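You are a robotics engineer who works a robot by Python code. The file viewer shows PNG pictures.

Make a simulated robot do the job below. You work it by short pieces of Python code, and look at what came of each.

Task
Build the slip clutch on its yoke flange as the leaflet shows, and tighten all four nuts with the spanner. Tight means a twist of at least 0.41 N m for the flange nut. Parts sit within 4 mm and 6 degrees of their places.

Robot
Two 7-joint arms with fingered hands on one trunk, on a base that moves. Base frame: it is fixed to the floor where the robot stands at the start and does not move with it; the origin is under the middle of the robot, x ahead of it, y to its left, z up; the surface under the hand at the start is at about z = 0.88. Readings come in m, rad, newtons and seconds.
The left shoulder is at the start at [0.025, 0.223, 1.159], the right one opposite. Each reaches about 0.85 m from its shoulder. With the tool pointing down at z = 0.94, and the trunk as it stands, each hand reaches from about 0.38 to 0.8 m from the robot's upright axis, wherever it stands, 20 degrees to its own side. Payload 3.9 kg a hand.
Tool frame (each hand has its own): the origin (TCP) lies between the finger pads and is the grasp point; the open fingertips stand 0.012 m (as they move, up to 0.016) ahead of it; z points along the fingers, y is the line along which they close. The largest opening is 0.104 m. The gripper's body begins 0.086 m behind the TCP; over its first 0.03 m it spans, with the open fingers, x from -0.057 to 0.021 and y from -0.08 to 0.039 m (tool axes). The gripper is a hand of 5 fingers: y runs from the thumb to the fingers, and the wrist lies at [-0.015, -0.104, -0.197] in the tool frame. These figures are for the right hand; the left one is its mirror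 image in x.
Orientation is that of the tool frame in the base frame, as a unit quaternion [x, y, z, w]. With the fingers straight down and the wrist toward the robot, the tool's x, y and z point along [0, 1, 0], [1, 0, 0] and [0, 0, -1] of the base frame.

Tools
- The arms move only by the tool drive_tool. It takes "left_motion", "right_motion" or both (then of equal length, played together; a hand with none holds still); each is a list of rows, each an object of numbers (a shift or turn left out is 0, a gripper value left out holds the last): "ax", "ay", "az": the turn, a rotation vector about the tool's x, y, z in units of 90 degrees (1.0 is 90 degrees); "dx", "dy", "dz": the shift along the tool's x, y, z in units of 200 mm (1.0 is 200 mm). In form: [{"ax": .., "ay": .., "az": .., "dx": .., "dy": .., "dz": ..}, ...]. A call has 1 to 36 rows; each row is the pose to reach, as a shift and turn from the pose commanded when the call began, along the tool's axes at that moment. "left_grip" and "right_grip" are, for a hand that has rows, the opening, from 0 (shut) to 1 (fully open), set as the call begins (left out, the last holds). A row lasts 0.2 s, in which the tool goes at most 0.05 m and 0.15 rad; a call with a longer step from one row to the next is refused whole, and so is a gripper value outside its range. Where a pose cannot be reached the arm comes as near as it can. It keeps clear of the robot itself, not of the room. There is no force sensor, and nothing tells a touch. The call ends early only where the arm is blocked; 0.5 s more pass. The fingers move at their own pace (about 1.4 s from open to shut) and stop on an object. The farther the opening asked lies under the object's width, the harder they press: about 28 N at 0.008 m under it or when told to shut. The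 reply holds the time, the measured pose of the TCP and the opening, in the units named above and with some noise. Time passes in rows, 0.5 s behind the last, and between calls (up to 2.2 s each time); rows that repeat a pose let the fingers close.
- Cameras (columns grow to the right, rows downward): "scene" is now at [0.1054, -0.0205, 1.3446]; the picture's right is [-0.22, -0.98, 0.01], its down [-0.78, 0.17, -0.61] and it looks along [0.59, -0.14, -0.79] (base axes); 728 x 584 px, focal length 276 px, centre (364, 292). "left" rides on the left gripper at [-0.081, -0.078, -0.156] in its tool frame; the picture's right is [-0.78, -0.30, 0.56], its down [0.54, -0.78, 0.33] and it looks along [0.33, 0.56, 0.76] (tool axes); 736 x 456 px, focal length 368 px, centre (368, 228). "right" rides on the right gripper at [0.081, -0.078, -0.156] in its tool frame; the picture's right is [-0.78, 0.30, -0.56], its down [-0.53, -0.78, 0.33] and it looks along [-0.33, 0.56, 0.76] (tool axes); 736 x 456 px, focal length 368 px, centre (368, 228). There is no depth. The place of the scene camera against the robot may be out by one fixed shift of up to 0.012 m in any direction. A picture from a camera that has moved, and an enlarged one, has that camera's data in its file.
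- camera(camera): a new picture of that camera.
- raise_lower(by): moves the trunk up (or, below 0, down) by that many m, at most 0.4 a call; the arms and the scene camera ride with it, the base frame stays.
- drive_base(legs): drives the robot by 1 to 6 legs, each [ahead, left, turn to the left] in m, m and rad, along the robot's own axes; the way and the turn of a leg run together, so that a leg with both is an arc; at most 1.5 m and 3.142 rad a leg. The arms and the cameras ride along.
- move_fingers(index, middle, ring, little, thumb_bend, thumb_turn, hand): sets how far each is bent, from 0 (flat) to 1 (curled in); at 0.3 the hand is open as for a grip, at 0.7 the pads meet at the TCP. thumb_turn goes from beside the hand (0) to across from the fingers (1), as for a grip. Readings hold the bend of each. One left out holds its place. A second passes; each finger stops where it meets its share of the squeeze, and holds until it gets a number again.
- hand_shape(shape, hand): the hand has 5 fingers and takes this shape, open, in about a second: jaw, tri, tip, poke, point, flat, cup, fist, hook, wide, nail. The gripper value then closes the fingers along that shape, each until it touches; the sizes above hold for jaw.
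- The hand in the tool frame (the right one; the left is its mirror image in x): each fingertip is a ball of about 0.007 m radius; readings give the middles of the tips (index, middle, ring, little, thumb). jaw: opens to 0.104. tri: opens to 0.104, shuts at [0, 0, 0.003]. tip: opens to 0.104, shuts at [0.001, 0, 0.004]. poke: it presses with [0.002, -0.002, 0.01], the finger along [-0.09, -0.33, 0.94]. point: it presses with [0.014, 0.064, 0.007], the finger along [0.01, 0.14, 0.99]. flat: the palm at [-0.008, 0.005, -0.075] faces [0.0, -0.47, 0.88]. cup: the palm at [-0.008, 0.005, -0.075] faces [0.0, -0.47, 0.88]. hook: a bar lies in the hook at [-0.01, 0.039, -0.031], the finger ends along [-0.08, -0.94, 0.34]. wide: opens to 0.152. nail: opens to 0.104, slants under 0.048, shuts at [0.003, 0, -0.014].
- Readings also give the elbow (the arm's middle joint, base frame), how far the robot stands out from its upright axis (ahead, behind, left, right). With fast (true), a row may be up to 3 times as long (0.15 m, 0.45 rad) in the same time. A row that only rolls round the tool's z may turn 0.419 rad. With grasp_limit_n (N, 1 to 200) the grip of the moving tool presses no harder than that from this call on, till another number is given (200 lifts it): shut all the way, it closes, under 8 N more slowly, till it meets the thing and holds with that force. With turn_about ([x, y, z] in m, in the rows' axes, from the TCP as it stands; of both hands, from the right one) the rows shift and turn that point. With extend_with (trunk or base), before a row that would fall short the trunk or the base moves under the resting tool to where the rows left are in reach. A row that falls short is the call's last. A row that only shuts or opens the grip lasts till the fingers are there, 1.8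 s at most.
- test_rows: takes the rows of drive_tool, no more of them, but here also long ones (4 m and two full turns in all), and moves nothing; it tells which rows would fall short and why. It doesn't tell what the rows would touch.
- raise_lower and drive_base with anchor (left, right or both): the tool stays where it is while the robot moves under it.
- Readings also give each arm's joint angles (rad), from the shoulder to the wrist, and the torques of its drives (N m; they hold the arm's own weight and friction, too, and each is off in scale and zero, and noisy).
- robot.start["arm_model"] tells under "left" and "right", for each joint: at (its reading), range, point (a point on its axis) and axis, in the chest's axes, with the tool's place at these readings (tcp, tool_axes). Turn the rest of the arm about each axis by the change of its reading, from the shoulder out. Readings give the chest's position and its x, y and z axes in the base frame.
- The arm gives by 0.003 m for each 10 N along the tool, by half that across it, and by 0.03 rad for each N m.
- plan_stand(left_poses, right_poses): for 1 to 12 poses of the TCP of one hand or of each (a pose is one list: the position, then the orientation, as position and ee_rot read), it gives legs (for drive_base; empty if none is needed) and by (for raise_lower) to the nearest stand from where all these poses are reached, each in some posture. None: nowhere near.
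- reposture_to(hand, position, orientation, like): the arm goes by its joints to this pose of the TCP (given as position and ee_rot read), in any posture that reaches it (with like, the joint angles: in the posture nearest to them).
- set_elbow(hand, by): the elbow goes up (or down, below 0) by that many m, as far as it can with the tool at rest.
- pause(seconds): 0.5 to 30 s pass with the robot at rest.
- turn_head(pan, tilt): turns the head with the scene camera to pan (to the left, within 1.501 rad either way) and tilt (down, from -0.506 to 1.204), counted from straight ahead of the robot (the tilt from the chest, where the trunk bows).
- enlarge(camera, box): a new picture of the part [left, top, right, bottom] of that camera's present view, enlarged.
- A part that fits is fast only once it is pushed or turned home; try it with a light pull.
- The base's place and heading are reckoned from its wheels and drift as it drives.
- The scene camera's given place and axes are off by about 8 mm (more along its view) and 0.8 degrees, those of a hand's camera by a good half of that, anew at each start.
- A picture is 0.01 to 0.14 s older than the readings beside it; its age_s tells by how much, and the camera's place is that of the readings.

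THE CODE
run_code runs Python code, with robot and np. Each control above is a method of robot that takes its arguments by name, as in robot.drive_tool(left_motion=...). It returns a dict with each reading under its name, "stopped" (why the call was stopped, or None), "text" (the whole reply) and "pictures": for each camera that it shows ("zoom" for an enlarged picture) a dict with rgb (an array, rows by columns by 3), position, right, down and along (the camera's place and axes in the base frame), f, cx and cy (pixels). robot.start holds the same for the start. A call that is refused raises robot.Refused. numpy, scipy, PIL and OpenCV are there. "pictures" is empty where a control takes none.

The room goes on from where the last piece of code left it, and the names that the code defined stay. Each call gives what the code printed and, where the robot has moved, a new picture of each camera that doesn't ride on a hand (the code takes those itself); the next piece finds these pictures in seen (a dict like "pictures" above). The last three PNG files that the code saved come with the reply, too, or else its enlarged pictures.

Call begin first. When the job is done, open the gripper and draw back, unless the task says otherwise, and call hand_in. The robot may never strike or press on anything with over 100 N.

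Request:
begin()

```text
The code runs in /workdir/runs/start0.
t: 0.0
left_position: [0.4121, 0.1458, 1.2504]
left_ee_rot: [0.707, 0.707, -0.001, -0.001]
left_width: 0.1035
left_shape: jaw
left_bend: [0.3, 0.3, 0.3, 0.3, 0.3, 0.97]
left_fingertips: [[-0.0058, 0.0577, 0.0029], [0.0111, 0.0592, 0.0028], [0.0282, 0.0603, 0.0], [0.043, 0.0572, -0.0186], [-0.0005, -0.0585, 0.0023]]
left_joint angles: [1.991, 0.632, -1.007, 1.862, 1.459, -2.011, 1.143]
left_joint torques: [14.05, -1.95, 5.39, -2.51, -0.49, 0.36, 0.08]
left_elbow: [0.274, 0.4014, 1.2694]
right_position: [0.5387, -0.2763, 1.274]
right_ee_rot: [0.707, 0.707, -0.001, -0.001]
right_width: 0.1036
right_shape: jaw
right_bend: [0.3, 0.3, 0.3, 0.3, 0.3, 0.97]
right_fingertips: [[0.0064, 0.058, 0.0032], [-0.011, 0.0587, 0.004], [-0.0283, 0.0589, -0.0006], [-0.0435, 0.0564, -0.0192], [0.0003, -0.0592, 0.0022]]
right_joint angles: [2.168, 0.763, -1.388, 1.34, -1.667, 1.665, -2.574]
right_joint torques: [13.44, -3.96, 5.47, -1.01, -0.28, -0.67, 0.03]
right_elbow: [0.2391, -0.4321, 1.2891]
trunk travel left (down, up): [-0.275, 0.116]
robot x, y, heading: [0.0028, 0.0005, -0.001]
stands out: [0.615, 0.381, 0.478, 0.507]
chest position: [-0.015, -0.0002, 1.1613]
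chest axes: [[0.9987, 0.0, -0.0516], [0.0, 1.0, 0.0004], [0.0516, -0.0004, 0.9987]]
head pan, tilt: [-0.218, 0.869]
at 0 s; pictures: scene
```

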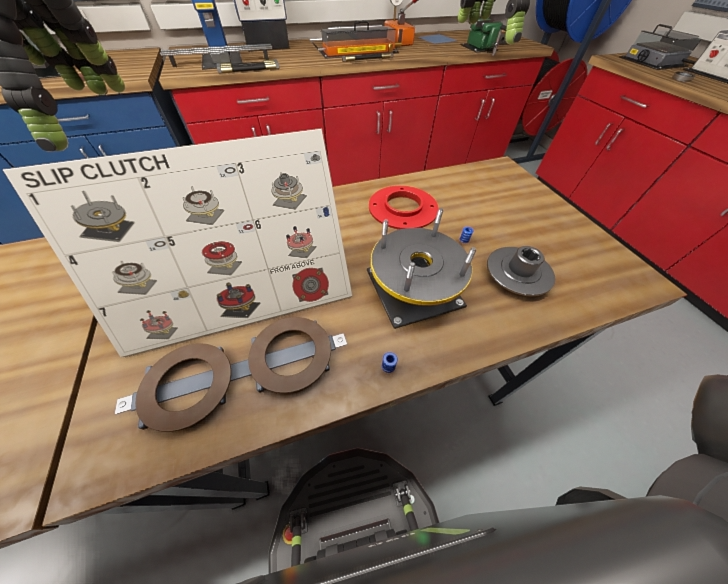

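```python
from PIL import Image
import json
print({k:v for k,v in robot.start.items() if k not in('pictures','text')})
def save(p,name):
    Image.fromarray(p['rgb']).save(name)
for i,b in enumerate([[0,130,180,280],[140,130,340,280],[70,240,250,370]]):
    r=robot.enlarge(camera='scene',box=b)
    print({k:v for k,v in r['pictures']['zoom'].items() if k!='rgb'}, r['pictures']['zoom']['rgb'].shape)
    save(r['pictures']['zoom'],f'z{i}.png')
```

```text
{'stopped': None, 't': 0.0, 'left_position': [0.4121, 0.1458, 1.2504], 'left_ee_rot': [0.707, 0.707, -0.001, -0.001], 'left_width': 0.1035, 'left_shape': 'jaw', 'left_bend': [0.3, 0.3, 0.3, 0.3, 0.3, 0.97], 'left_fingertips': [[-0.0058, 0.0577, 0.0029], [0.0111, 0.0592, 0.0028], [0.0282, 0.0603, 0.0], [0.043, 0.0572, -0.0186], [-0.0005, -0.0585, 0.0023]], 'left_joint angles': [1.991, 0.632, -1.007, 1.862, 1.459, -2.011, 1.143], 'left_joint torques': [14.05, -1.95, 5.39, -2.51, -0.49, 0.36, 0.08], 'left_elbow': [0.274, 0.4014, 1.2694], 'right_position': [0.5387, -0.2763, 1.274], 'right_ee_rot': [0.707, 0.707, -0.001, -0.001], 'right_width': 0.1036, 'right_shape': 'jaw', 'right_bend': [0.3, 0.3, 0.3, 0.3, 0.3, 0.97], 'right_fingertips': [[0.0064, 0.058, 0.0032], [-0.011, 0.0587, 0.004], [-0.0283, 0.0589, -0.0006], [-0.0435, 0.0564, -0.0192], [0.0003, -0.0592, 0.0022]], 'right_joint angles': [2.168, 0.763, -1.388, 1.34, -1.667, 1.665, -2.574], 'right_joint torques': [13.44, -3.96, 5.47, -1.01, -0.28, -0.67, 0.03], 'right_elbow': [0.2391, -0.4321, 1.2891], 'trunk travel left (down, up)': [-0.275, 0.116], 'robot x, y, heading': [0.0028, 0.0005, -0.001], 'stands out': [0.615, 0.381, 0.478, 0.507], 'chest position': [-0.015, -0.0002, 1.1613], 'chest axes': [[0.9987, 0.0, -0.0516], [0.0, 1.0, 0.0004], [0.0516, -0.0004, 0.9987]],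 'head pan, tilt': [-0.218, 0.869], 'arm_model': {'left': {'at': [1.99194, 0.63129, -1.00671, 1.86209, 1.45927, -2.01062, 1.14249], 'range': [[-1.15192, 2.96706], [-0.40143, 2.56563], [-2.56563, 2.56563], [0.03491, 2.51327], [-2.86234, 2.86234], [-2.00713, 2.00713], [-3.00197, 3.00197]], 'point': [[0.0384, 0.1541, 0.0005], [0.0384, 0.2236, 0.0005], [0.1108, 0.2816, 0.033], [0.2844, 0.4033, 0.1227], [0.3012, 0.3311, 0.188], [0.3041, 0.1619, 0.3048], [0.3395, 0.1618, 0.2626]], 'axis': [[0.0, -1.0, 0.0004], [-0.41, 0.0004, 0.9121], [-0.7363, -0.5903, -0.3307], [0.6342, -0.4319, -0.6413], [-0.0143, 0.8228, -0.5682], [-0.6976, -0.4153, -0.5838], [-0.6421, 0.0008, 0.7666]], 'slides': [False, False, False, False, False, False, False], 'tcp': [0.4186, 0.1467, 0.1132], 'tool_axes': [[0.0005, 1.0, -0.0006], [0.9987, -0.0004, 0.0514], [0.0514, -0.0007, -0.9987]]}, 'right': {'at': [2.16752, 0.76201, -1.38823, 1.34041, -1.66731, 1.6647, -2.57419], 'range': [[-1.15192, 2.96706], [-0.40143, 2.56563], [-2.56563, 2.56563], [0.03491, 2.51327], [-2.86234, 2.86234], [-2.00713, 2.00713], [-3.00197, 3.00197]], 'point': [[0.0384, -0.153, 0.0006], [0.0384, -0.2225, 0.0007], [0.0972, -0.2904, 0.0407], [0.2434, -0.4344, 0.1449], [0.3094, -0.3993, 0.2095], [0.4293, -0.2892, 0.3351], [0.4647, -0.2892, 0.293]], 'axis': [[0.0, -1.0, 0.0004], [0.5631, -0.0004, -0.8264], [0.5979, -0.6902, 0.4077], [-0.6573, -0.131, 0.7421], [0.5832, 0.5353, 0.611], [-0.4118, 0.8432, -0.3456], [0.6425, -0.0003, -0.7663]], 'slides': [False, False, False, False, False, False, False], 'tcp': [0.5439, -0.2743, 0.1436], 'tool_axes': [[0.0, 1.0, -0.0004], [0.9986, 0.0, 0.052], [0.052, -0.0004, -0.9986]]}}}
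{'position': array([ 0.1054, -0.0205,  1.3446]), 'right': array([-0.2162, -0.9763,  0.0107]), 'down': array([-0.7775,  0.1655, -0.6067]), 'along': array([ 0.5905, -0.1395, -0.7949]), 'f': 1074.3, 'cx': 1417.2, 'cy': 630.7, 'age_s': 0.043} (584, 728, 3)
{'position': array([ 0.1054, -0.0205,  1.3446]), 'right': array([-0.2162, -0.9763,  0.0107]), 'down': array([-0.7775,  0.1655, -0.6067]), 'along': array([ 0.5905, -0.1395, -0.7949]), 'f': 1004.4, 'cx': 815.4, 'cy': 608.7, 'age_s': 0.043} (584, 728, 3)
{'position': array([ 0.1054, -0.0205,  1.3446]), 'right': array([-0.2162, -0.9763,  0.0107]), 'down': array([-0.7775,  0.1655, -0.6067]), 'along': array([ 0.5905, -0.1395, -0.7949]), 'f': 1116.0, 'cx': 1189.1, 'cy': 239.4, 'age_s': 0.043} (584, 728, 3)
at 0 s; pictures: z0.png, z1.png, z2.png
```

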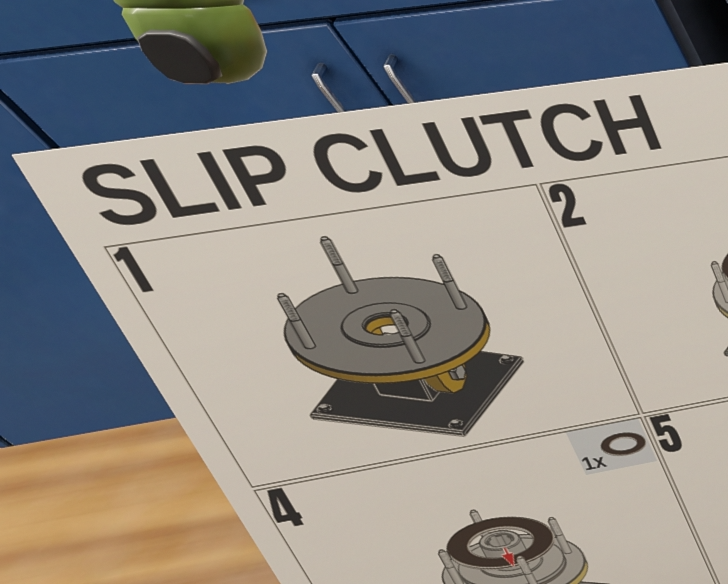

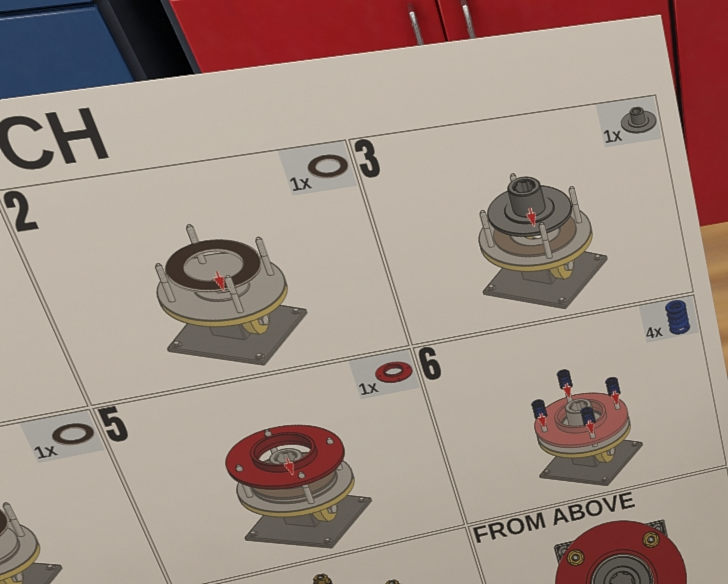

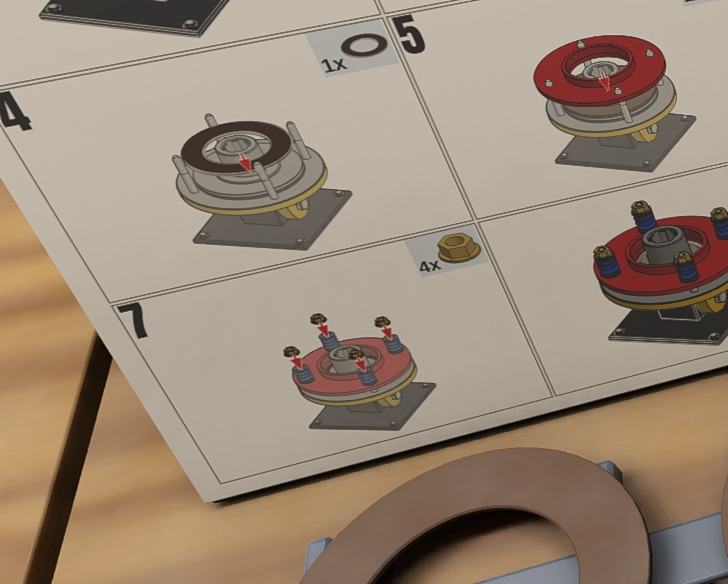

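```python
for i,b in enumerate([[205,245,355,345],[350,170,570,340],[100,300,400,450]]):
    r=robot.enlarge(camera='scene',box=b)
    save(r['pictures']['zoom'],f'z{i}.png')
```

```text
at 0 s; pictures: z0.png, z1.png, z2.png
```

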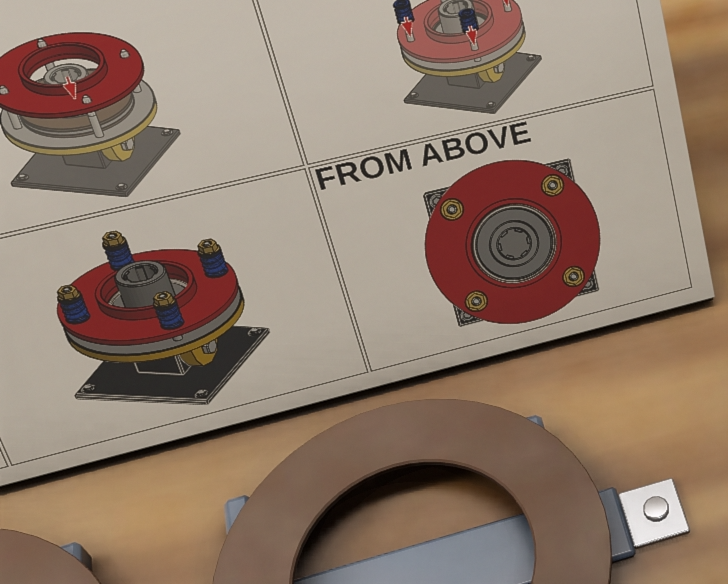

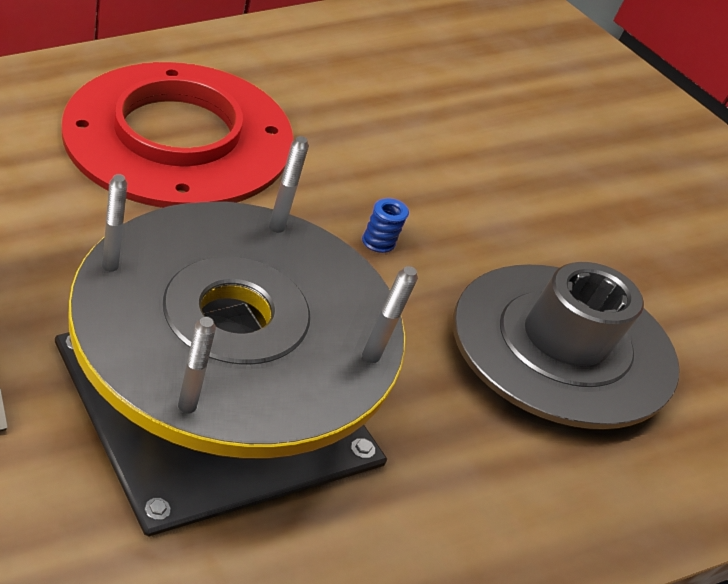

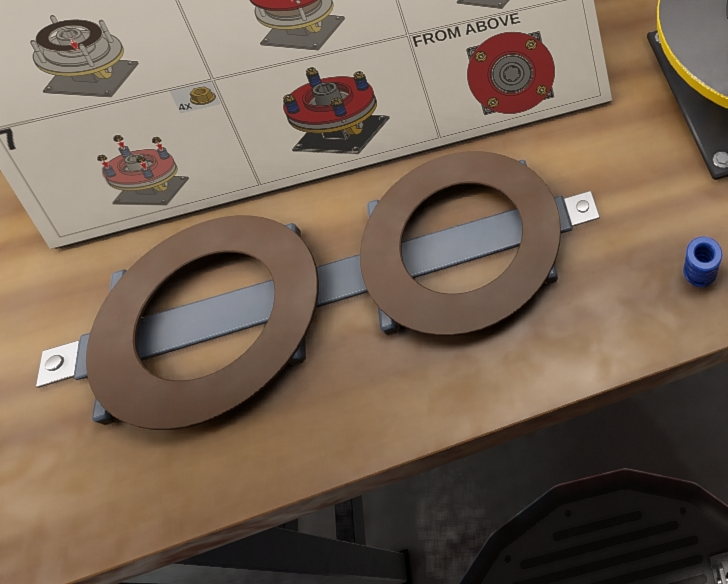

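```python
for c in ['left','right']:
    r=robot.camera(camera=c)
    p=r['pictures'][c]
    print({k:v for k,v in p.items() if k!='rgb'})
    save(p,c+'.png')
```

```text
{'position': array([0.3346, 0.0638, 1.4042]), 'right': array([-0.2966, -0.777 , -0.5554]), 'down': array([-0.7774,  0.5341, -0.3322]), 'along': array([ 0.5547,  0.3332, -0.7624]), 'f': 367.9, 'cx': 368.0, 'cy': 228.0, 'age_s': 0.045}
{'position': array([ 0.461 , -0.1951,  1.4305]), 'right': array([ 0.2973, -0.7774,  0.5544]), 'down': array([-0.7778, -0.5339, -0.3317]), 'along': array([ 0.5538, -0.3325, -0.7633]), 'f': 367.9, 'cx': 368.0, 'cy': 228.0, 'age_s': 0.043}
at 0 s; pictures: left.png, right.png
```

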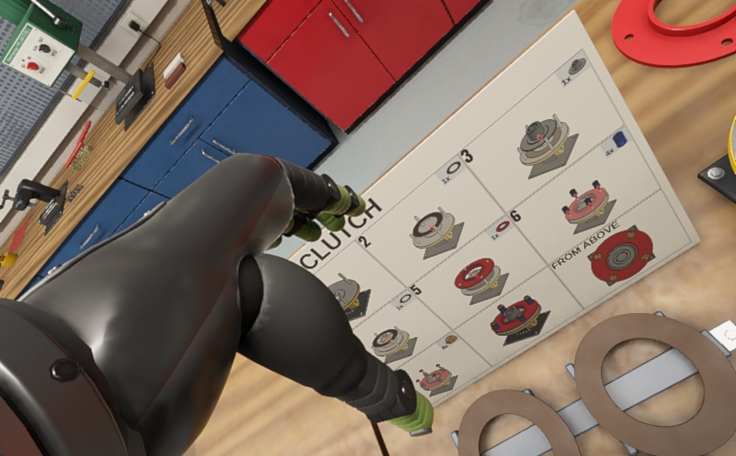

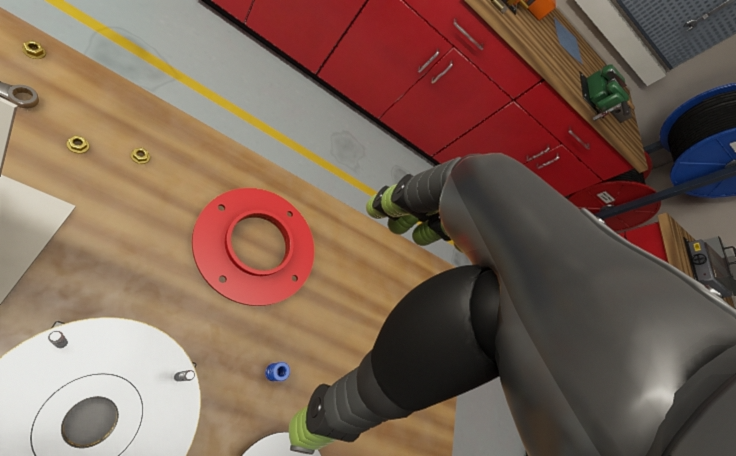

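```python
from scipy.spatial.transform import Rotation as Rot, Slerp
import cv2
S={}
def upd(r):
    for k,v in r.items():
        if k not in('pictures','text'): S[k]=v
    return r
upd(robot.start)
def pose(h):
    return np.array(S[h+'_position'],float), Rot.from_quat(S[h+'_ee_rot'])
def ray(p,u,v):
    d=np.array(p['along'])+np.array(p['right'])*(u-p['cx'])/p['f']+np.array(p['down'])*(v-p['cy'])/p['f']
    return np.array(p['position']),d/np.linalg.norm(d)
def onz(p,u,v,z):
    o,d=ray(p,u,v); return o+d*(z-o[2])/d[2]
def proj(p,X):
    X=np.asarray(X,float)-np.array(p['position'])
    z=X@np.array(p['along'])
    return np.stack([p['cx']+p['f']*(X@np.array(p['right']))/z,p['cy']+p['f']*(X@np.array(p['down']))/z],-1)
def tri(obs):
    A=np.zeros((3,3));b=np.zeros(3)
    for p,u,v in obs:
        o,d=ray(p,u,v);M=np.eye(3)-np.outer(d,d);A+=M;b+=M@o
    X=np.linalg.solve(A,b)
    return X,[np.round(proj(p,X)-np.array([u,v]),1) for p,u,v in obs]
def cam(c,name=None):
    r=robot.camera(camera=c); upd(r); p=r['pictures'][c]
    if name!='': save(p,(name or c)+'.png')
    return p
def zoom(c,box,name='zoom'):
    r=robot.enlarge(camera=c,box=[int(round(x)) for x in box]); p=r['pictures']['zoom']
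    if name: save(p,name+'.png')
    return p
np.set_printoptions(precision=4,suppress=True)
sc0=robot.start['pictures']['scene']; pr0=cam('right','');pl0=cam('left','')
for n,(u,v) in dict(tabFL=(45,527),tabFR=(685,295),tabBR=(508,157),spr1=(389,368),spr2=(466,239),hub=(520,272),red=(404,207),ring1=(183,387),ring2=(290,354),leafL=(123,356),leafR=(352,297),baseF=(394,328),baseR=(467,306)).items():
    print(n,onz(sc0,u,v,0.88))
print('red',tri([(sc0,404,200),(pr0,259,243)]))
print('spr',tri([(sc0,468,230),(pr0,283,371)]))
for n,(u,v) in dict(n1=(141,156),n2=(78,144),n3=(35,49),sp=(22,95),leafcorner=(75,206)).items(): print(n,onz(pr0,u,v,0.88))
print('leaf top',tri([(sc0,322,129),(pl0,575,11)]))
print('leaf bot',tri([(sc0,352,297),(pl0,699,241)]))
```

```text
tabFL [0.1679 0.3761 0.88  ]
tabFR [ 0.3    -0.7704  0.88  ]
tabBR [ 0.915  -0.7092  0.88  ]
spr1 [ 0.2779 -0.1087  0.88  ]
spr2 [ 0.56   -0.3872  0.88  ]
hub [ 0.4326 -0.4593  0.88  ]
red [ 0.7173 -0.2749  0.88  ]
ring1 [0.319 0.236 0.88 ]
ring2 [0.341  0.0589 0.88  ]
leafL [0.3999 0.3491 0.88  ]
leafR [ 0.4429 -0.0747  0.88  ]
baseF [ 0.3532 -0.1398  0.88  ]
baseR [ 0.3713 -0.3007  0.88  ]
red (array([ 0.6975, -0.2632,  0.9172]), [array([-0.2, -0. ]), array([0.2, 0.3])])
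spr (array([ 0.5531, -0.377 ,  0.9161]), [array([-0.1,  0. ]), array([0. , 0.1])])
n1 [ 0.7375 -0.062   0.88  ]
n2 [0.7043 0.0018 0.88  ]
n3 [0.7918 0.1196 0.88  ]
sp [0.7235 0.0845 0.88  ]
leafcorner [ 0.6299 -0.0471  0.88  ]
leaf top (array([ 0.5781, -0.0579,  1.1524]), [array([-0.7,  0.7]), array([ 1.3, -2.2])])
leaf bot (array([ 0.4401, -0.0758,  0.8851]), [array([ 0.7, -0.5]), array([-1.2,  1.3])])
at 0 s; pictures: none, as the robot has not moved
```

```python
R0=Rot.from_matrix(np.array([[0,1,0],[1,0,0],[0,0,-1]]).T)
def Rz(deg): return Rot.from_euler('z',deg,degrees=True)
def Rx(deg): return Rot.from_euler('x',deg,degrees=True)
def Ry(deg): return Rot.from_euler('y',deg,degrees=True)
def down(yaw=0): return Rz(yaw)*R0
CMD={h:pose(h) for h in('left','right')}
def sync(h=None):
    for k in ([h] if h else ['left','right']): CMD[k]=pose(k)
def mkrows(h,poses,base=None):
    p0,r0=base or CMD[h]; rows=[]
    for p,r in poses:
        d=r0.inv().apply(np.array(p)-p0)/0.2; a=(r0.inv()*r).as_rotvec()/(np.pi/2)
        rows.append(dict(dx=float(d[0]),dy=float(d[1]),dz=float(d[2]),ax=float(a[0]),ay=float(a[1]),az=float(a[2])))
    return rows
def interp(a,b,step=0.04,astep=0.13):
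    (p0,r0),(p1,r1)=a,b; p1=np.array(p1,float)
    rv=(r0.inv()*r1).as_rotvec()
    n=int(max(1,np.ceil(np.linalg.norm(p1-p0)/step-1e-6),np.ceil(np.linalg.norm(rv)/astep-1e-6)))
    return [(p0+(p1-p0)*i/n,r0*Rot.from_rotvec(rv*i/n)) for i in range(1,n+1)]
def play(h,poses,grip=None,verbose=True,**kw):
    r=None
    while poses:
        ch,poses=poses[:36],poses[36:]
        a={h+'_motion':mkrows(h,ch)}
        if grip is not None: a[h+'_grip']=float(grip)
        r=upd(robot.drive_tool(**a,**kw))
        CMD[h]=(np.array(ch[-1][0],float),ch[-1][1])
        p,q=pose(h)
        e=p-CMD[h][0]; ea=(q*CMD[h][1].inv()).as_rotvec()
        if r['stopped'] or np.linalg.norm(e)>0.02:
            print('STOPPED',r['stopped'],'| err',e,ea); print(r['text'][:600]); sync(h); return r
    if verbose: print(h,'at',p,'err mm',np.round(e*1000,1),'deg',np.round(np.degrees(ea),1),'w',S[h+'_width'],'t',S['t'])
    return r
def move(h,p=None,r=None,step=0.04,astep=0.13,hold=0,**kw):
    p=CMD[h][0] if p is None else np.array(p,float); r=CMD[h][1] if r is None else r
    ps=interp(CMD[h],(p,r),step,astep)
    return play(h,ps+[ps[-1]]*hold,**kw)
def rel(h,d,**kw): return move(h,CMD[h][0]+np.array(d),**kw)
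def test(h,poses):
    r=robot.test_rows(**{h+'_motion':mkrows(h,poses)}); return r['text']
print(test('right',interp(CMD['right'],([0.6,-0.1,1.3],down(50)))))
```

```text
right hand would fall short: row 4, 5, 6, 7 (row 4: joint 7 at its end (1 is at the shoulder); short by 0.003 m and 0.017 rad; another posture of the arm reaches the last pose; with extend_with the robot looks for a place from which the rows are in reach)
right fingertips at the last pose, as now bent (base frame): [[0.631, -0.05, 1.298], [0.645, -0.06, 1.298], [0.658, -0.071, 1.302], [0.668, -0.083, 1.321], [0.56, -0.144, 1.299]]
at 0 s; pictures: scene
```

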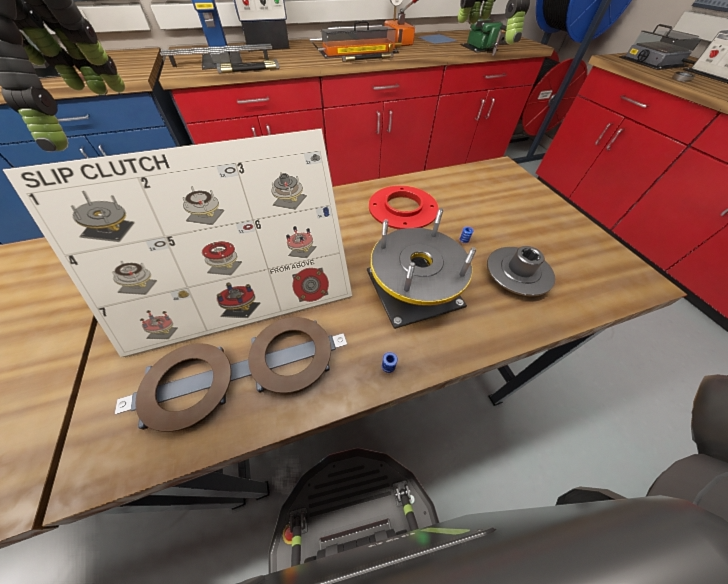

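```python
from scipy.optimize import least_squares
AM=robot.start['arm_model']
def chest():
    return np.array(S['chest position']),np.array(S['chest axes']).T
def fk(h,q,ch=None,full=False):
    m=AM[h]; R=np.eye(3); t=np.zeros(3); pts=[]
    for i in range(7):
        ax=np.array(m['axis'][i]);ax=ax/np.linalg.norm(ax); pt=np.array(m['point'][i])
        pts.append(R@pt+t)
        Ri=cv2.Rodrigues(ax*(q[i]-m['at'][i]))[0]
        t=t+R@(pt-Ri@pt); R=R@Ri
    p=R@np.array(m['tcp'])+t; Rt=R@np.array(m['tool_axes']).T
    c,C=ch or chest()
    if full: return C@p+c,Rot.from_matrix(C@Rt),np.array([C@x+c for x in pts])
    return C@p+c,Rot.from_matrix(C@Rt)
def ik(h,p,r,q0,ch=None,w=0.003,margin=0.03):
    rg=np.array(AM[h]['range']); lo=rg[:,0]+margin; hi=rg[:,1]-margin
    q0=np.clip(q0,lo+1e-4,hi-1e-4)
    def f(q):
        a,b=fk(h,q,ch); return np.r_[a-p,0.2*(b*r.inv()).as_rotvec(),w*(q-q0)]
    s=least_squares(f,q0,bounds=(lo,hi),max_nfev=60)
    return s.x,np.linalg.norm(s.fun[:6])
def jq(h): return np.array(S[h+'_joint angles'])
for h in('left','right'): print(fk(h,jq(h))[0],pose(h)[0])
print(test('right',interp(CMD['right'],([0.66,-0.12,1.3],down(15)))))
move('right',[0.66,-0.12,1.3],down(15))
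pr1=cam('right')
```

```text
[0.4091 0.1468 1.2524] [0.4121 0.1458 1.2504]
[ 0.5355 -0.2751  1.2768] [ 0.5387 -0.2763  1.274 ]
right hand would fall short: row 5 (row 5: joint 7 at its end (1 is at the shoulder); short by 0.021 m and 0.035 rad; the last pose is in reach with the trunk moved by 0.05 m; with extend_with the robot looks for a place from which the rows are in reach)
right fingertips at the last pose, as now bent (base frame): [[0.713, -0.098, 1.299], [0.718, -0.114, 1.298], [0.723, -0.13, 1.302], [0.724, -0.145, 1.321], [0.601, -0.134, 1.299]]
right at [ 0.6459 -0.1323  1.2975] err mm [-14.1 -12.3  -2.5] deg [ 0.1 -0.2 -1.8] w 0.1037 t 1.5
at 2 s; pictures: scene, right.png
```

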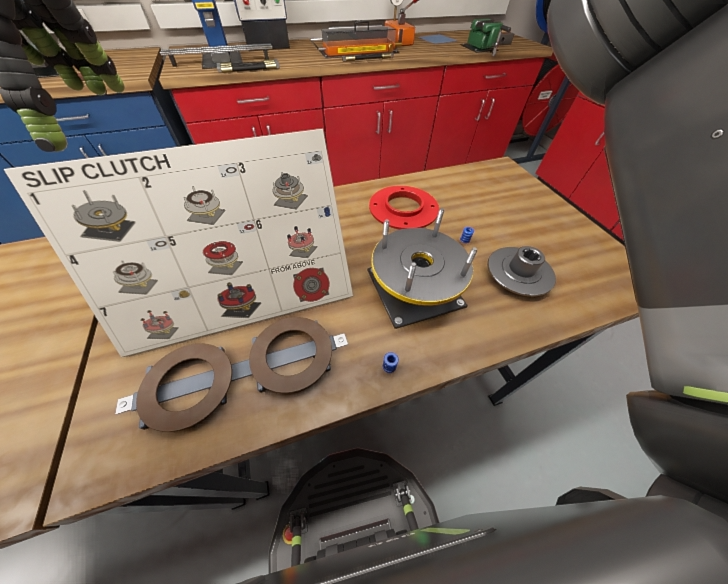

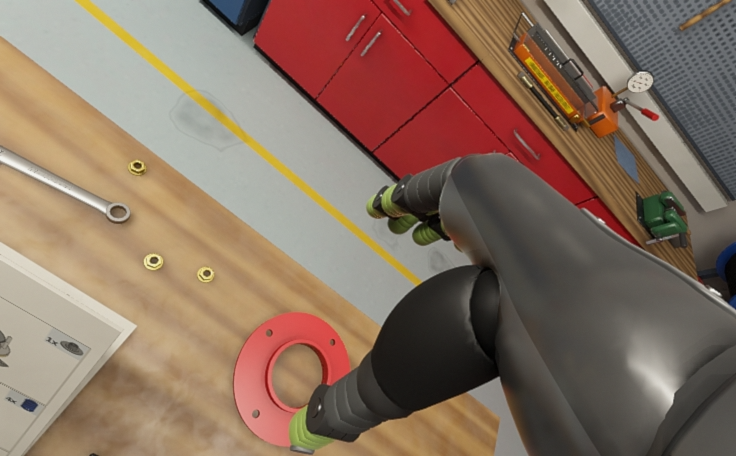

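```python
sync('right')
move('right',[0.52,-0.30,1.28],down(0))
for tgt in [([0.62,0.25,1.3],down(0)),([0.62,0.2,1.3],down(40)),([0.62,0.3,1.3],Rx(-20)*down(20))]:
    print(test('left',interp(CMD['left'],tgt)))
```

```text
right at [ 0.5187 -0.3049  1.2818] err mm [-1.3 -4.9  1.8] deg [ 0.2 -0.1  0. ] w 0.1037 t 3.8
every row is in reach
left fingertips at the last pose, as now bent (base frame): [[0.676, 0.244, 1.299], [0.677, 0.261, 1.298], [0.678, 0.278, 1.302], [0.675, 0.293, 1.321], [0.559, 0.25, 1.299]]
every row is in reach
left fingertips at the last pose, as now bent (base frame): [[0.667, 0.233, 1.299], [0.656, 0.247, 1.298], [0.646, 0.26, 1.302], [0.634, 0.27, 1.321], [0.573, 0.162, 1.3]]
every row is in reach
left fingertips at the last pose, as now bent (base frame): [[0.675, 0.313, 1.294], [0.67, 0.328, 1.288], [0.665, 0.344, 1.286], [0.657, 0.363, 1.299], [0.563, 0.281, 1.306]]
at 4 s; pictures: scene
```

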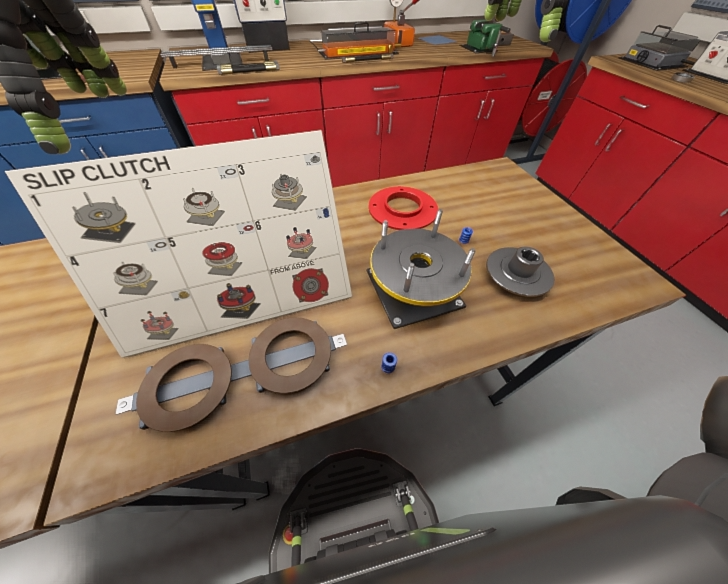

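```python
sync()
move('left',[0.64,0.3,1.3],Rx(-20)*down(20))
pl1=cam('left')
```

```text
left at [0.6393 0.3012 1.2983] err mm [-0.7  1.2 -1.7] deg [-0.1  0.  -0.1] w 0.104 t 6.0
at 6 s; pictures: scene, left.png
```

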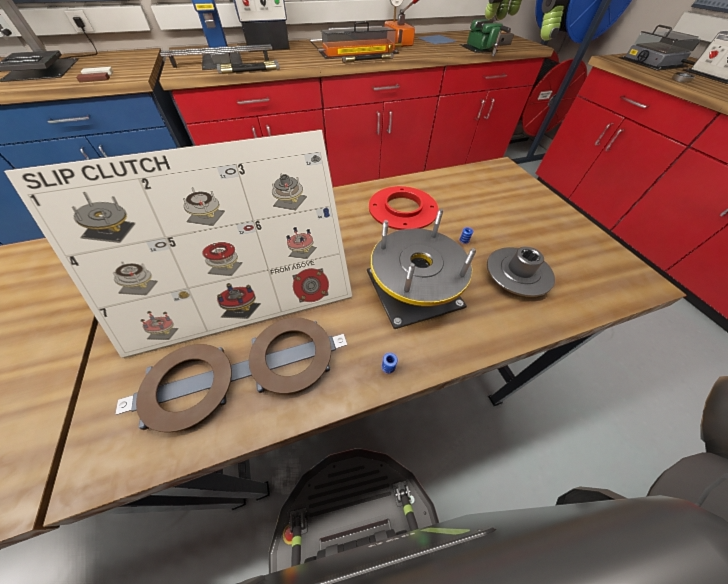

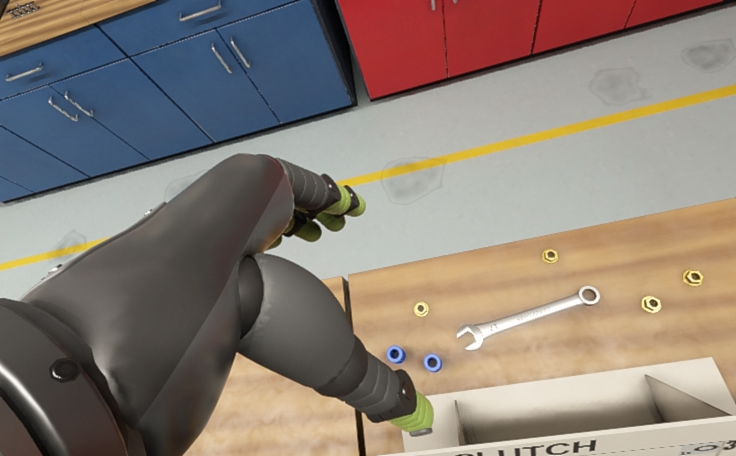

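```python
z1=zoom('left',[370,260,560,400],'z0'); z2=zoom('left',[530,220,730,340],'z1')
for n,a,b,c in [('n1',(693,277),(141,156),(205,274)),('n2',(651,304),(78,144),(153,262)),('n3',(550,255),(35,49),(136,167)),('ring',(589,295),(22,95),(118,212))]:
    print(n,tri([(pl1,*a),(pr0,*b),(pr1,*c)]))
for n,(u,v) in dict(n4=(421,309),s3=(396,355),s4=(433,363),open=(466,338),tabBL=(349,275),tabB=(735,198),lf1=(712,358),lf2=(403,415),cab1=(371,100),cab2=(735,3),cab0=(0,203)).items(): print(n,onz(pl1,u,v,0.895 if 'cab' not in n else 0))
```

```text
n1 (array([ 0.7335, -0.0632,  0.8887]), [array([-0.4,  1.3]), array([-0.4, -0.6]), array([ 1.4, -0.1])])
n2 (array([ 0.6997, -0.002 ,  0.8903]), [array([0.1, 1.3]), array([0. , 0.1]), array([ 1.1, -0.9])])
n3 (array([0.7823, 0.1124, 0.8946]), [array([-0.2,  0.7]), array([-1.4, -0.4]), array([1.8, 0.1])])
ring (array([0.7158, 0.0751, 0.8991]), [array([-0.3,  1.2]), array([ 0.7, -0.8]), array([0.6, 0.1])])
n4 [0.7135 0.3143 0.895 ]
s3 [0.6464 0.3571 0.895 ]
s4 [0.6333 0.3024 0.895 ]
open [0.6667 0.2511 0.895 ]
tabBL [0.779  0.4327 0.895 ]
tabB [ 0.8447 -0.1491  0.895 ]
lf1 [ 0.6288 -0.0476  0.895 ]
lf2 [0.5649 0.3507 0.895 ]
cab1 [2.0234 0.5866 0.    ]
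cab2 [ 2.1881 -1.1158  0.    ]
cab0 [ 1.7492  3.0614 -0.    ]
at 6 s; pictures: z0.png, z1.png
```

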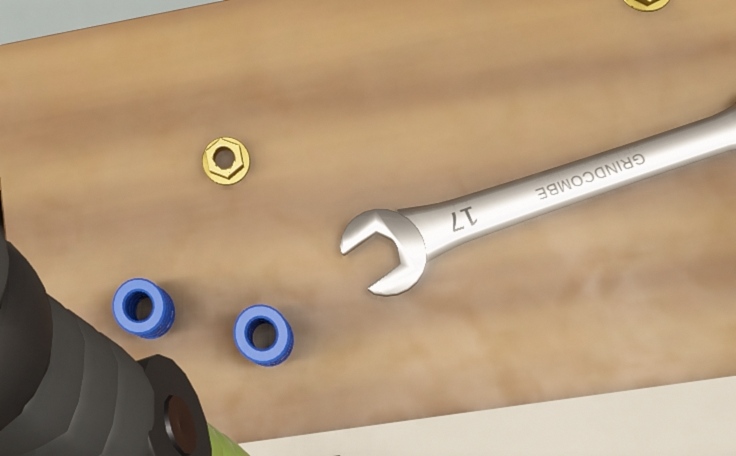

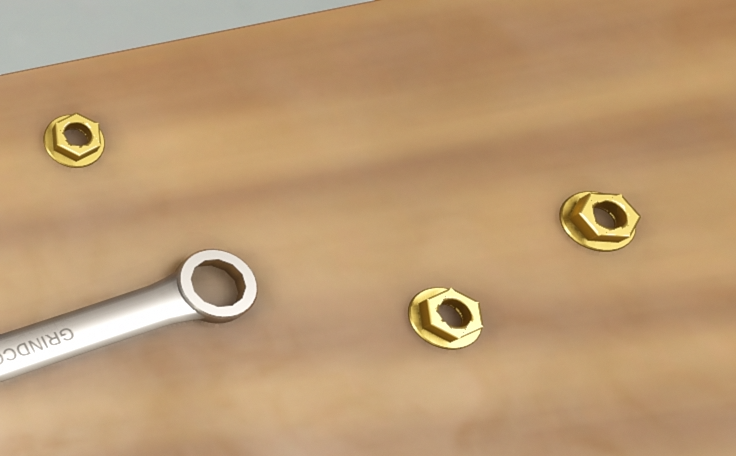

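```python
move('left',[0.45,0.25,1.3],down(0))
V={}
for i,(pan,tilt) in enumerate([(-0.9,0.7),(-1.5,0.7),(1.0,0.7)]):
    r=upd(robot.turn_head(pan=pan,tilt=tilt)); V[i]=cam('scene',f'z{i}')
upd(robot.turn_head(pan=-0.3,tilt=0.87));
```

```text
left at [0.4487 0.2517 1.3004] err mm [-1.3  1.7  0.4] deg [0.1 0.1 0.2] w 0.104 t 8.3
at 16 s; pictures: scene, z0.png, z1.png, z2.png
```

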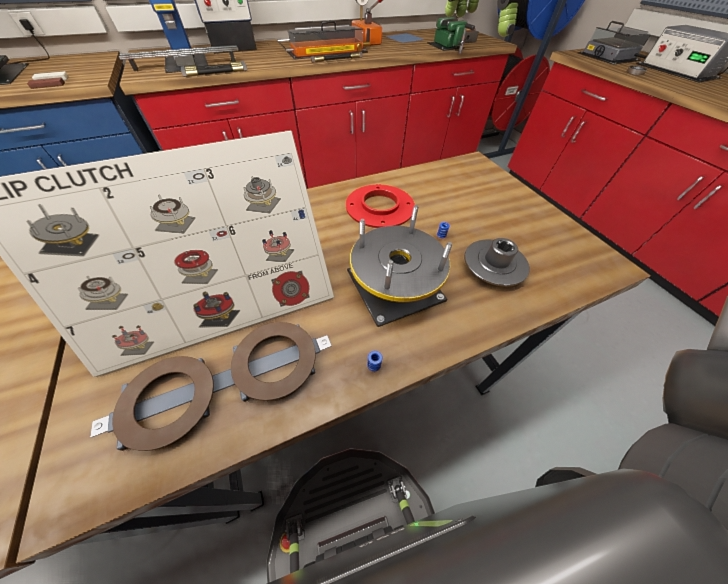

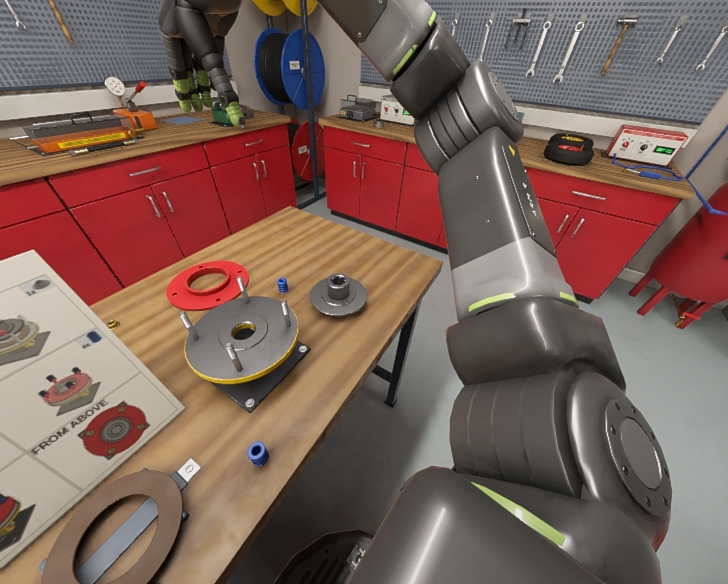

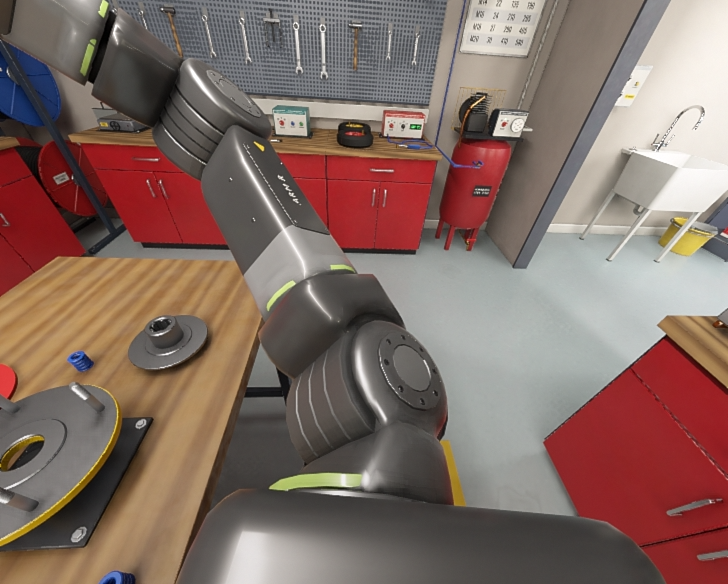

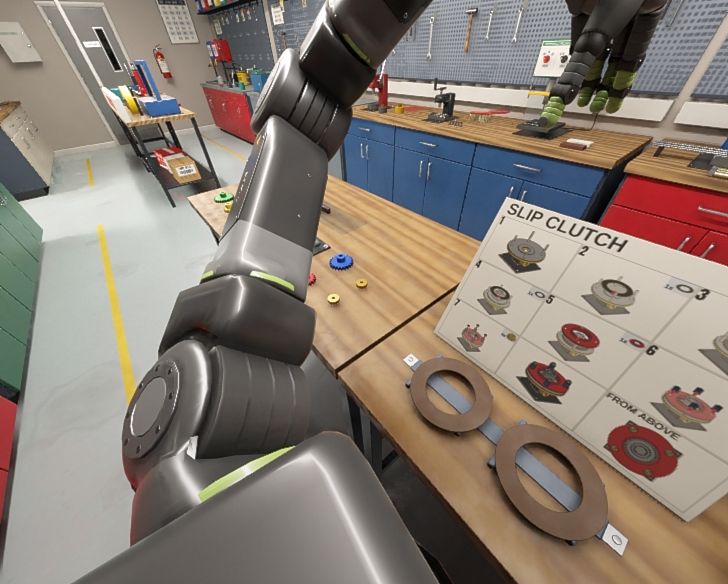

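```python
for n,p,u,v,z in [('cabR near',V[1],415,254,0),('cabR far',V[1],142,247,0),('cab behind corner',V[1],544,440,0.1),('behind top corner',V[1],667,316,0.9),('behind top2',V[1],658,324,0.9),('behind bot2',V[1],582,516,0.1),('tableFR',V[1],263,262,.88),('tableBR',V[1],57,257,.88),('leg',V[0],390,405,0),('rack',V[1],93,251,0),('backcab',V[0],297,208,0),('green',V[2],43,243,0),('red behind',V[2],15,404,0.1),('leg2',sc0,494,404,0),('legs',sc0,268,497,0.15),('base front',sc0,350,450,0.25),('post',V[1],520,267,0)]:
    print(n,onz(p,u,v,z))
print(S['stands out'])
print(robot.plan_stand(right_poses=[[0.73,-0.06,0.89,*down(0).as_quat()]]))
```

```text
cabR near [-0.3625 -2.3135  0.    ]
cabR far [ 2.0483 -2.0595  0.    ]
cab behind corner [-0.8108 -0.6755  0.1   ]
behind top corner [-0.7405 -0.6572  0.9   ]
behind top2 [-0.6934 -0.6235  0.9   ]
behind bot2 [-0.8389 -0.4076  0.1   ]
tableFR [ 0.3526 -0.7722  0.88  ]
tableBR [ 0.9346 -0.7121  0.88  ]
leg [ 0.3432 -0.7123  0.    ]
rack [ 2.3891 -1.9408  0.    ]
backcab [ 2.3826 -1.8892  0.    ]
green [-1.4198  3.9468  0.    ]
red behind [-1.0899  1.6157  0.1   ]
leg2 [ 0.3299 -0.7113  0.    ]
legs [0.1896 0.2885 0.15  ]
base front [ 0.255  -0.0159  0.25  ]
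post [-1.3025 -2.2398  0.    ]
[0.595, 0.381, 0.528, 0.523]
{'stopped': None, 'text': 'legs: [[0.15, 0.0, 0.0]]\nby: 0.0', 'legs': [[0.15, 0.0, 0.0]], 'by': 0.0, 'pictures': {}}
at 16 s; pictures: scene
```

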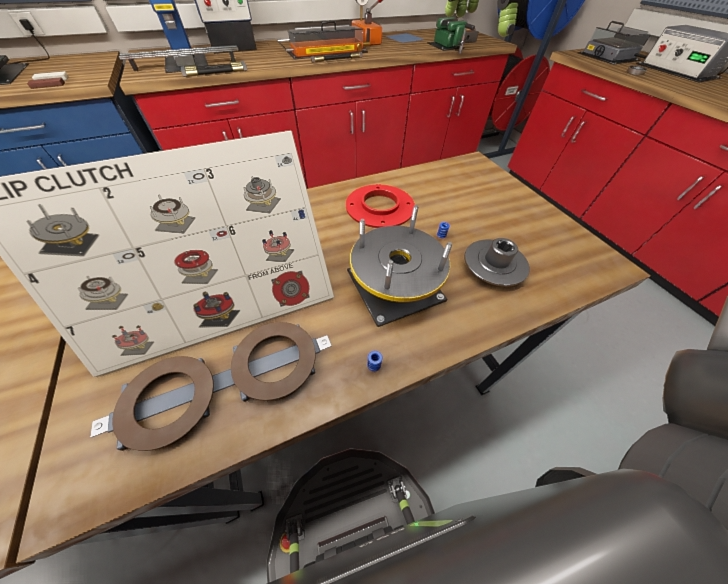

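```python
import time
t0=time.time()
for i in range(6):
    r=robot.camera(camera='right'); p=r['pictures']['right']
    print(p['position'],p['along'],r.get('right_position'),r.get('right_ee_rot'),r.get('t'))
print(r['text']); print(time.time()-t0)
t0=time.time()
for i in range(5):
    r=upd(robot.pause(seconds=0.5)); print(r['right_position'],r['right_ee_rot'],r['right_width'],r['right_joint torques'],r['robot x, y, heading'],r['t'])
print(time.time()-t0)
```

```text
[ 0.4412 -0.225   1.4381] [ 0.5565 -0.3316 -0.7618] None None None
[ 0.4412 -0.225   1.4381] [ 0.5565 -0.3316 -0.7618] None None None
[ 0.4412 -0.225   1.4381] [ 0.5565 -0.3316 -0.7618] None None None
[ 0.4412 -0.225   1.4381] [ 0.5565 -0.3316 -0.7618] None None None
[ 0.4412 -0.225   1.4381] [ 0.5565 -0.3316 -0.7618] None None None
[ 0.4412 -0.225   1.4381] [ 0.5565 -0.3316 -0.7618] None None None
taken
5.513685703277588
[0.5196, -0.3036, 1.2823] [0.707, 0.707, 0.002, -0.001] 0.1037 [12.19, -5.41, 5.03, -1.32, -0.35, -0.65, 0.03] [0.0028, 0.0005, -0.001] 16.2
[0.5196, -0.3036, 1.2823] [0.707, 0.707, 0.002, -0.001] 0.1037 [12.59, -5.63, 5.31, -1.48, -0.31, -0.63, 0.03] [0.0028, 0.0005, -0.001] 16.7
[0.5196, -0.3036, 1.2823] [0.707, 0.707, 0.002, -0.001] 0.1037 [12.89, -5.19, 5.23, -0.82, -0.38, -0.62, 0.0] [0.0028, 0.0005, -0.001] 17.2
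[0.5196, -0.3036, 1.2823] [0.707, 0.707, 0.002, -0.001] 0.1037 [11.96, -5.26, 5.89, -0.96, -0.37, -0.64, -0.04] [0.0028, 0.0005, -0.001] 17.7
[0.5196, -0.3036, 1.2823] [0.707, 0.707, 0.002, -0.001] 0.1037 [12.29, -4.97, 5.3, -1.45, -0.36, -0.65, 0.03] [0.0028, 0.0005, -0.001] 18.2
2.6115000247955322
at 18 s; pictures: scene
```

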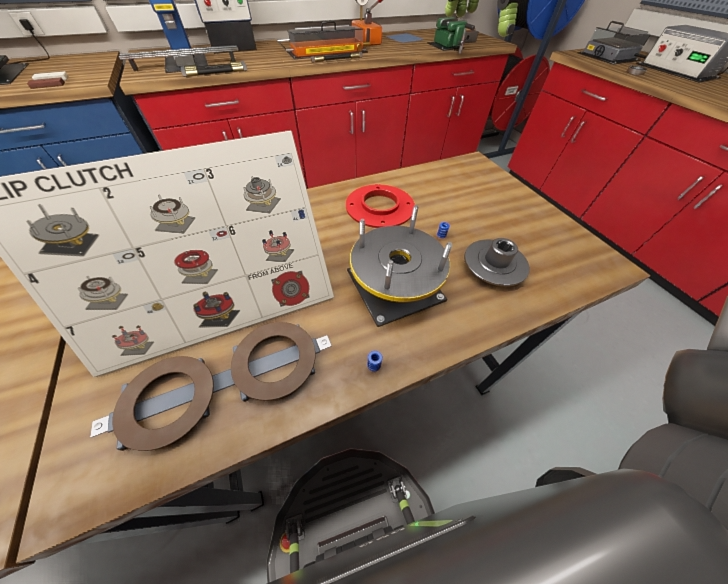

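```python
CAMT={'right':np.array([0.081,-0.078,-0.156]),'left':np.array([-0.081,-0.078,-0.156])}
def lookpose(h,X,dist,R):
    d=np.array([-0.07 if h=='right' else 0.07,0.40,0.99]);d/=np.linalg.norm(d)
    return np.array(X)-R.apply(CAMT[h]+dist*d),R
def reach_ok(h,poses):
    return 'every row is in reach' in test(h,poses[:36])
def go(h,p,r=None,**kw):
    r=CMD[h][1] if r is None else r
    ps=interp(CMD[h],(p,r)); t=test(h,ps[:36])
    if 'every row is in reach' not in t: print('NOT OK:',t.split('\n')[0]); return None
    return move(h,p,r,**kw)
PICS=[]
def shot(h,name=''):
    p=cam(h,name); p=dict(p); p['h']=h; p['cmd']=CMD[h] if h in CMD else None; p['meas']=pose(h) if h in CMD else None; p['S']=dict(S); PICS.append(p); return p
print(tri([(sc0,421,259),(pr0,89,421)]), tri([(sc0,440,210),(pr0,182,377)]))
FC=np.array([0.42,-0.21,0.95])
sync('right')
for i,(R,d) in enumerate([(down(0),0.42),(down(-30),0.36),(down(20),0.36)]):
    p,R=lookpose('right',FC,d,R); print(p)
    if go('right',p,R): shot('right',f'z{i}'); print(jq('right'))
```

```text
(array([ 0.4336, -0.2042,  0.9754]), [array([-0.8, -0.1]), array([0.9, 1.4])]) (array([ 0.4897, -0.2489,  1.0368]), [array([-1.1, -0.1]), array([1.2, 1.8])])
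[ 0.341  -0.2635  1.1826]
right at [ 0.3405 -0.2622  1.1814] err mm [-0.5  1.3 -1.2] deg [-0.2  0.2 -0.2] w 0.1037 t 20.6
[ 2.18   1.211 -1.3    2.248 -1.473  1.744 -2.101]
[ 0.3423 -0.2315  1.1271]
right at [ 0.3417 -0.2314  1.1258] err mm [-0.6  0.1 -1.3] deg [-0.2 -0.1 -0.2] w 0.1037 t 22.1
[ 2.267  0.984 -1.58   2.37  -1.571  1.88  -1.333]
[ 0.3865 -0.2833  1.1271]
right at [ 0.3878 -0.283   1.126 ] err mm [ 1.3  0.3 -1.1] deg [-0.3  0.  -0.2] w 0.1037 t 24.0
[ 2.086  1.344 -1.482  2.159 -1.491  1.395 -2.623]
at 24 s; pictures: scene, z0.png, z1.png, z2.png
```

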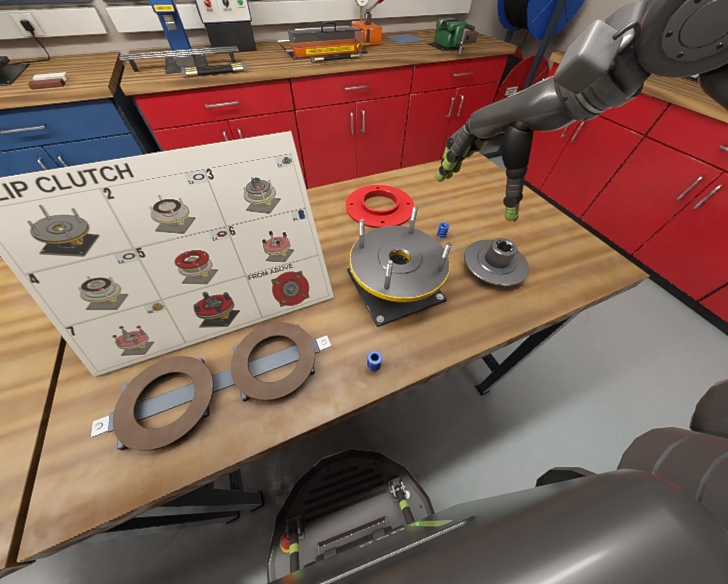

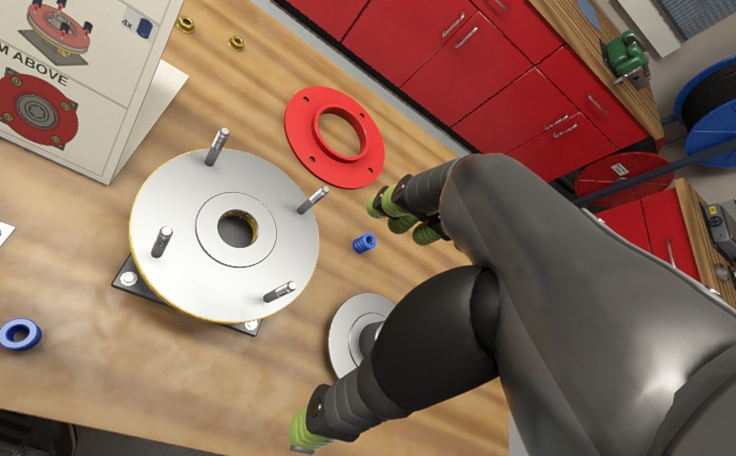

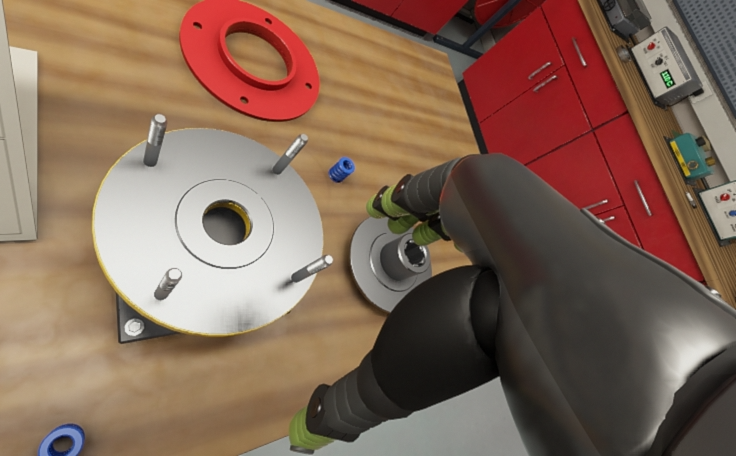

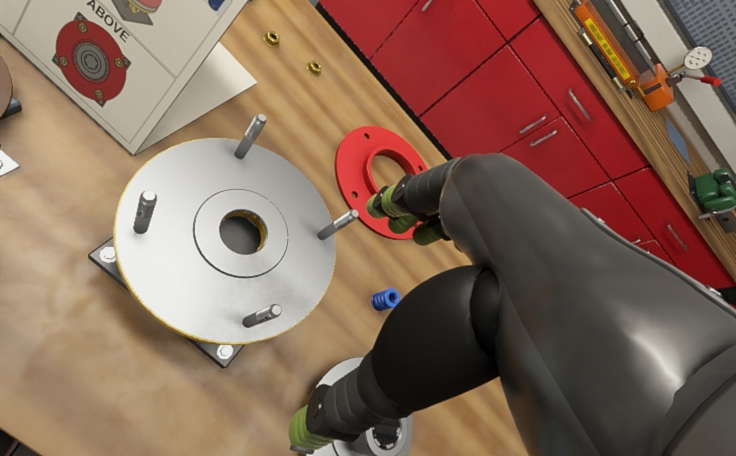

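```python
FC=np.array([0.43,-0.205,0.97])
L=[(Rx(25)*down(0),0.36),(Rx(25)*down(-40),0.40),(Ry(-25)*down(-20),0.33),(Ry(15)*down(-50),0.36),(Ry(20)*down(-10),0.40),(Rx(-15)*down(-20),0.40),(down(-70),0.38)]
for i,(R,d) in enumerate(L):
    p,R=lookpose('right',FC,d,R); print(p)
    if go('right',p,R): shot('right',f'z{i%3}'); print(jq('right'))
```

```text
[ 0.3734 -0.3319  1.1062]
right at [ 0.373  -0.332   1.1051] err mm [-0.4 -0.1 -1.1] deg [ 0.2 -0.  -0.3] w 0.1037 t 25.5
[ 1.993  1.651 -1.496  2.136 -1.361  1.197 -2.459]
[ 0.34   -0.2919  1.1657]
right at [ 0.3397 -0.2906  1.1637] err mm [-0.3  1.3 -2. ] deg [-0.3  0.1 -0.2] w 0.1037 t 27.1
[ 2.246  1.34  -1.435  2.201 -1.389  1.792 -1.457]
[ 0.3099 -0.2453  1.0787]
NOT OK: right hand would fall short: row 3, 4, 5, 6 (row 3: joint 4 at its end (1 is at the shoulder); short by 0.008 m and 0.052 rad; the last pose is in reach with the trunk moved by -0.2 m; with extend_with the robot looks for a place from which the rows are in reach)
[ 0.3982 -0.1986  1.1618]
right at [ 0.3975 -0.1968  1.1595] err mm [-0.7  1.8 -2.3] deg [-0.2 -0.  -0.2] w 0.1037 t 29.1
[ 2.379  0.607 -1.84   1.82  -1.319  1.969 -1.276]
[ 0.4281 -0.2466  1.1985]
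right at [ 0.4288 -0.2463  1.197 ] err mm [ 0.7  0.3 -1.5] deg [-0.  -0.2  0.1] w 0.1037 t 30.9
[ 2.428  0.819 -1.843  1.669 -1.29   1.724 -2.196]
[ 0.344  -0.1757  1.1838]
right at [ 0.3446 -0.1757  1.1804] err mm [ 0.6  0.  -3.4] deg [-0.4 -0.1 -0.3] w 0.1037 t 32.3
[ 2.623  0.623 -1.826  2.201 -1.403  1.794 -1.499]
[ 0.3553 -0.164   1.1656]
right at [ 0.3545 -0.1616  1.1627] err mm [-0.8  2.4 -2.9] deg [-0.3 -0.2 -0.3] w 0.1037 t 34.1
[ 2.606  0.452 -1.981  1.99  -1.131  1.883 -0.682]
at 34 s; pictures: scene, z1.png, z2.png, z0.png
```

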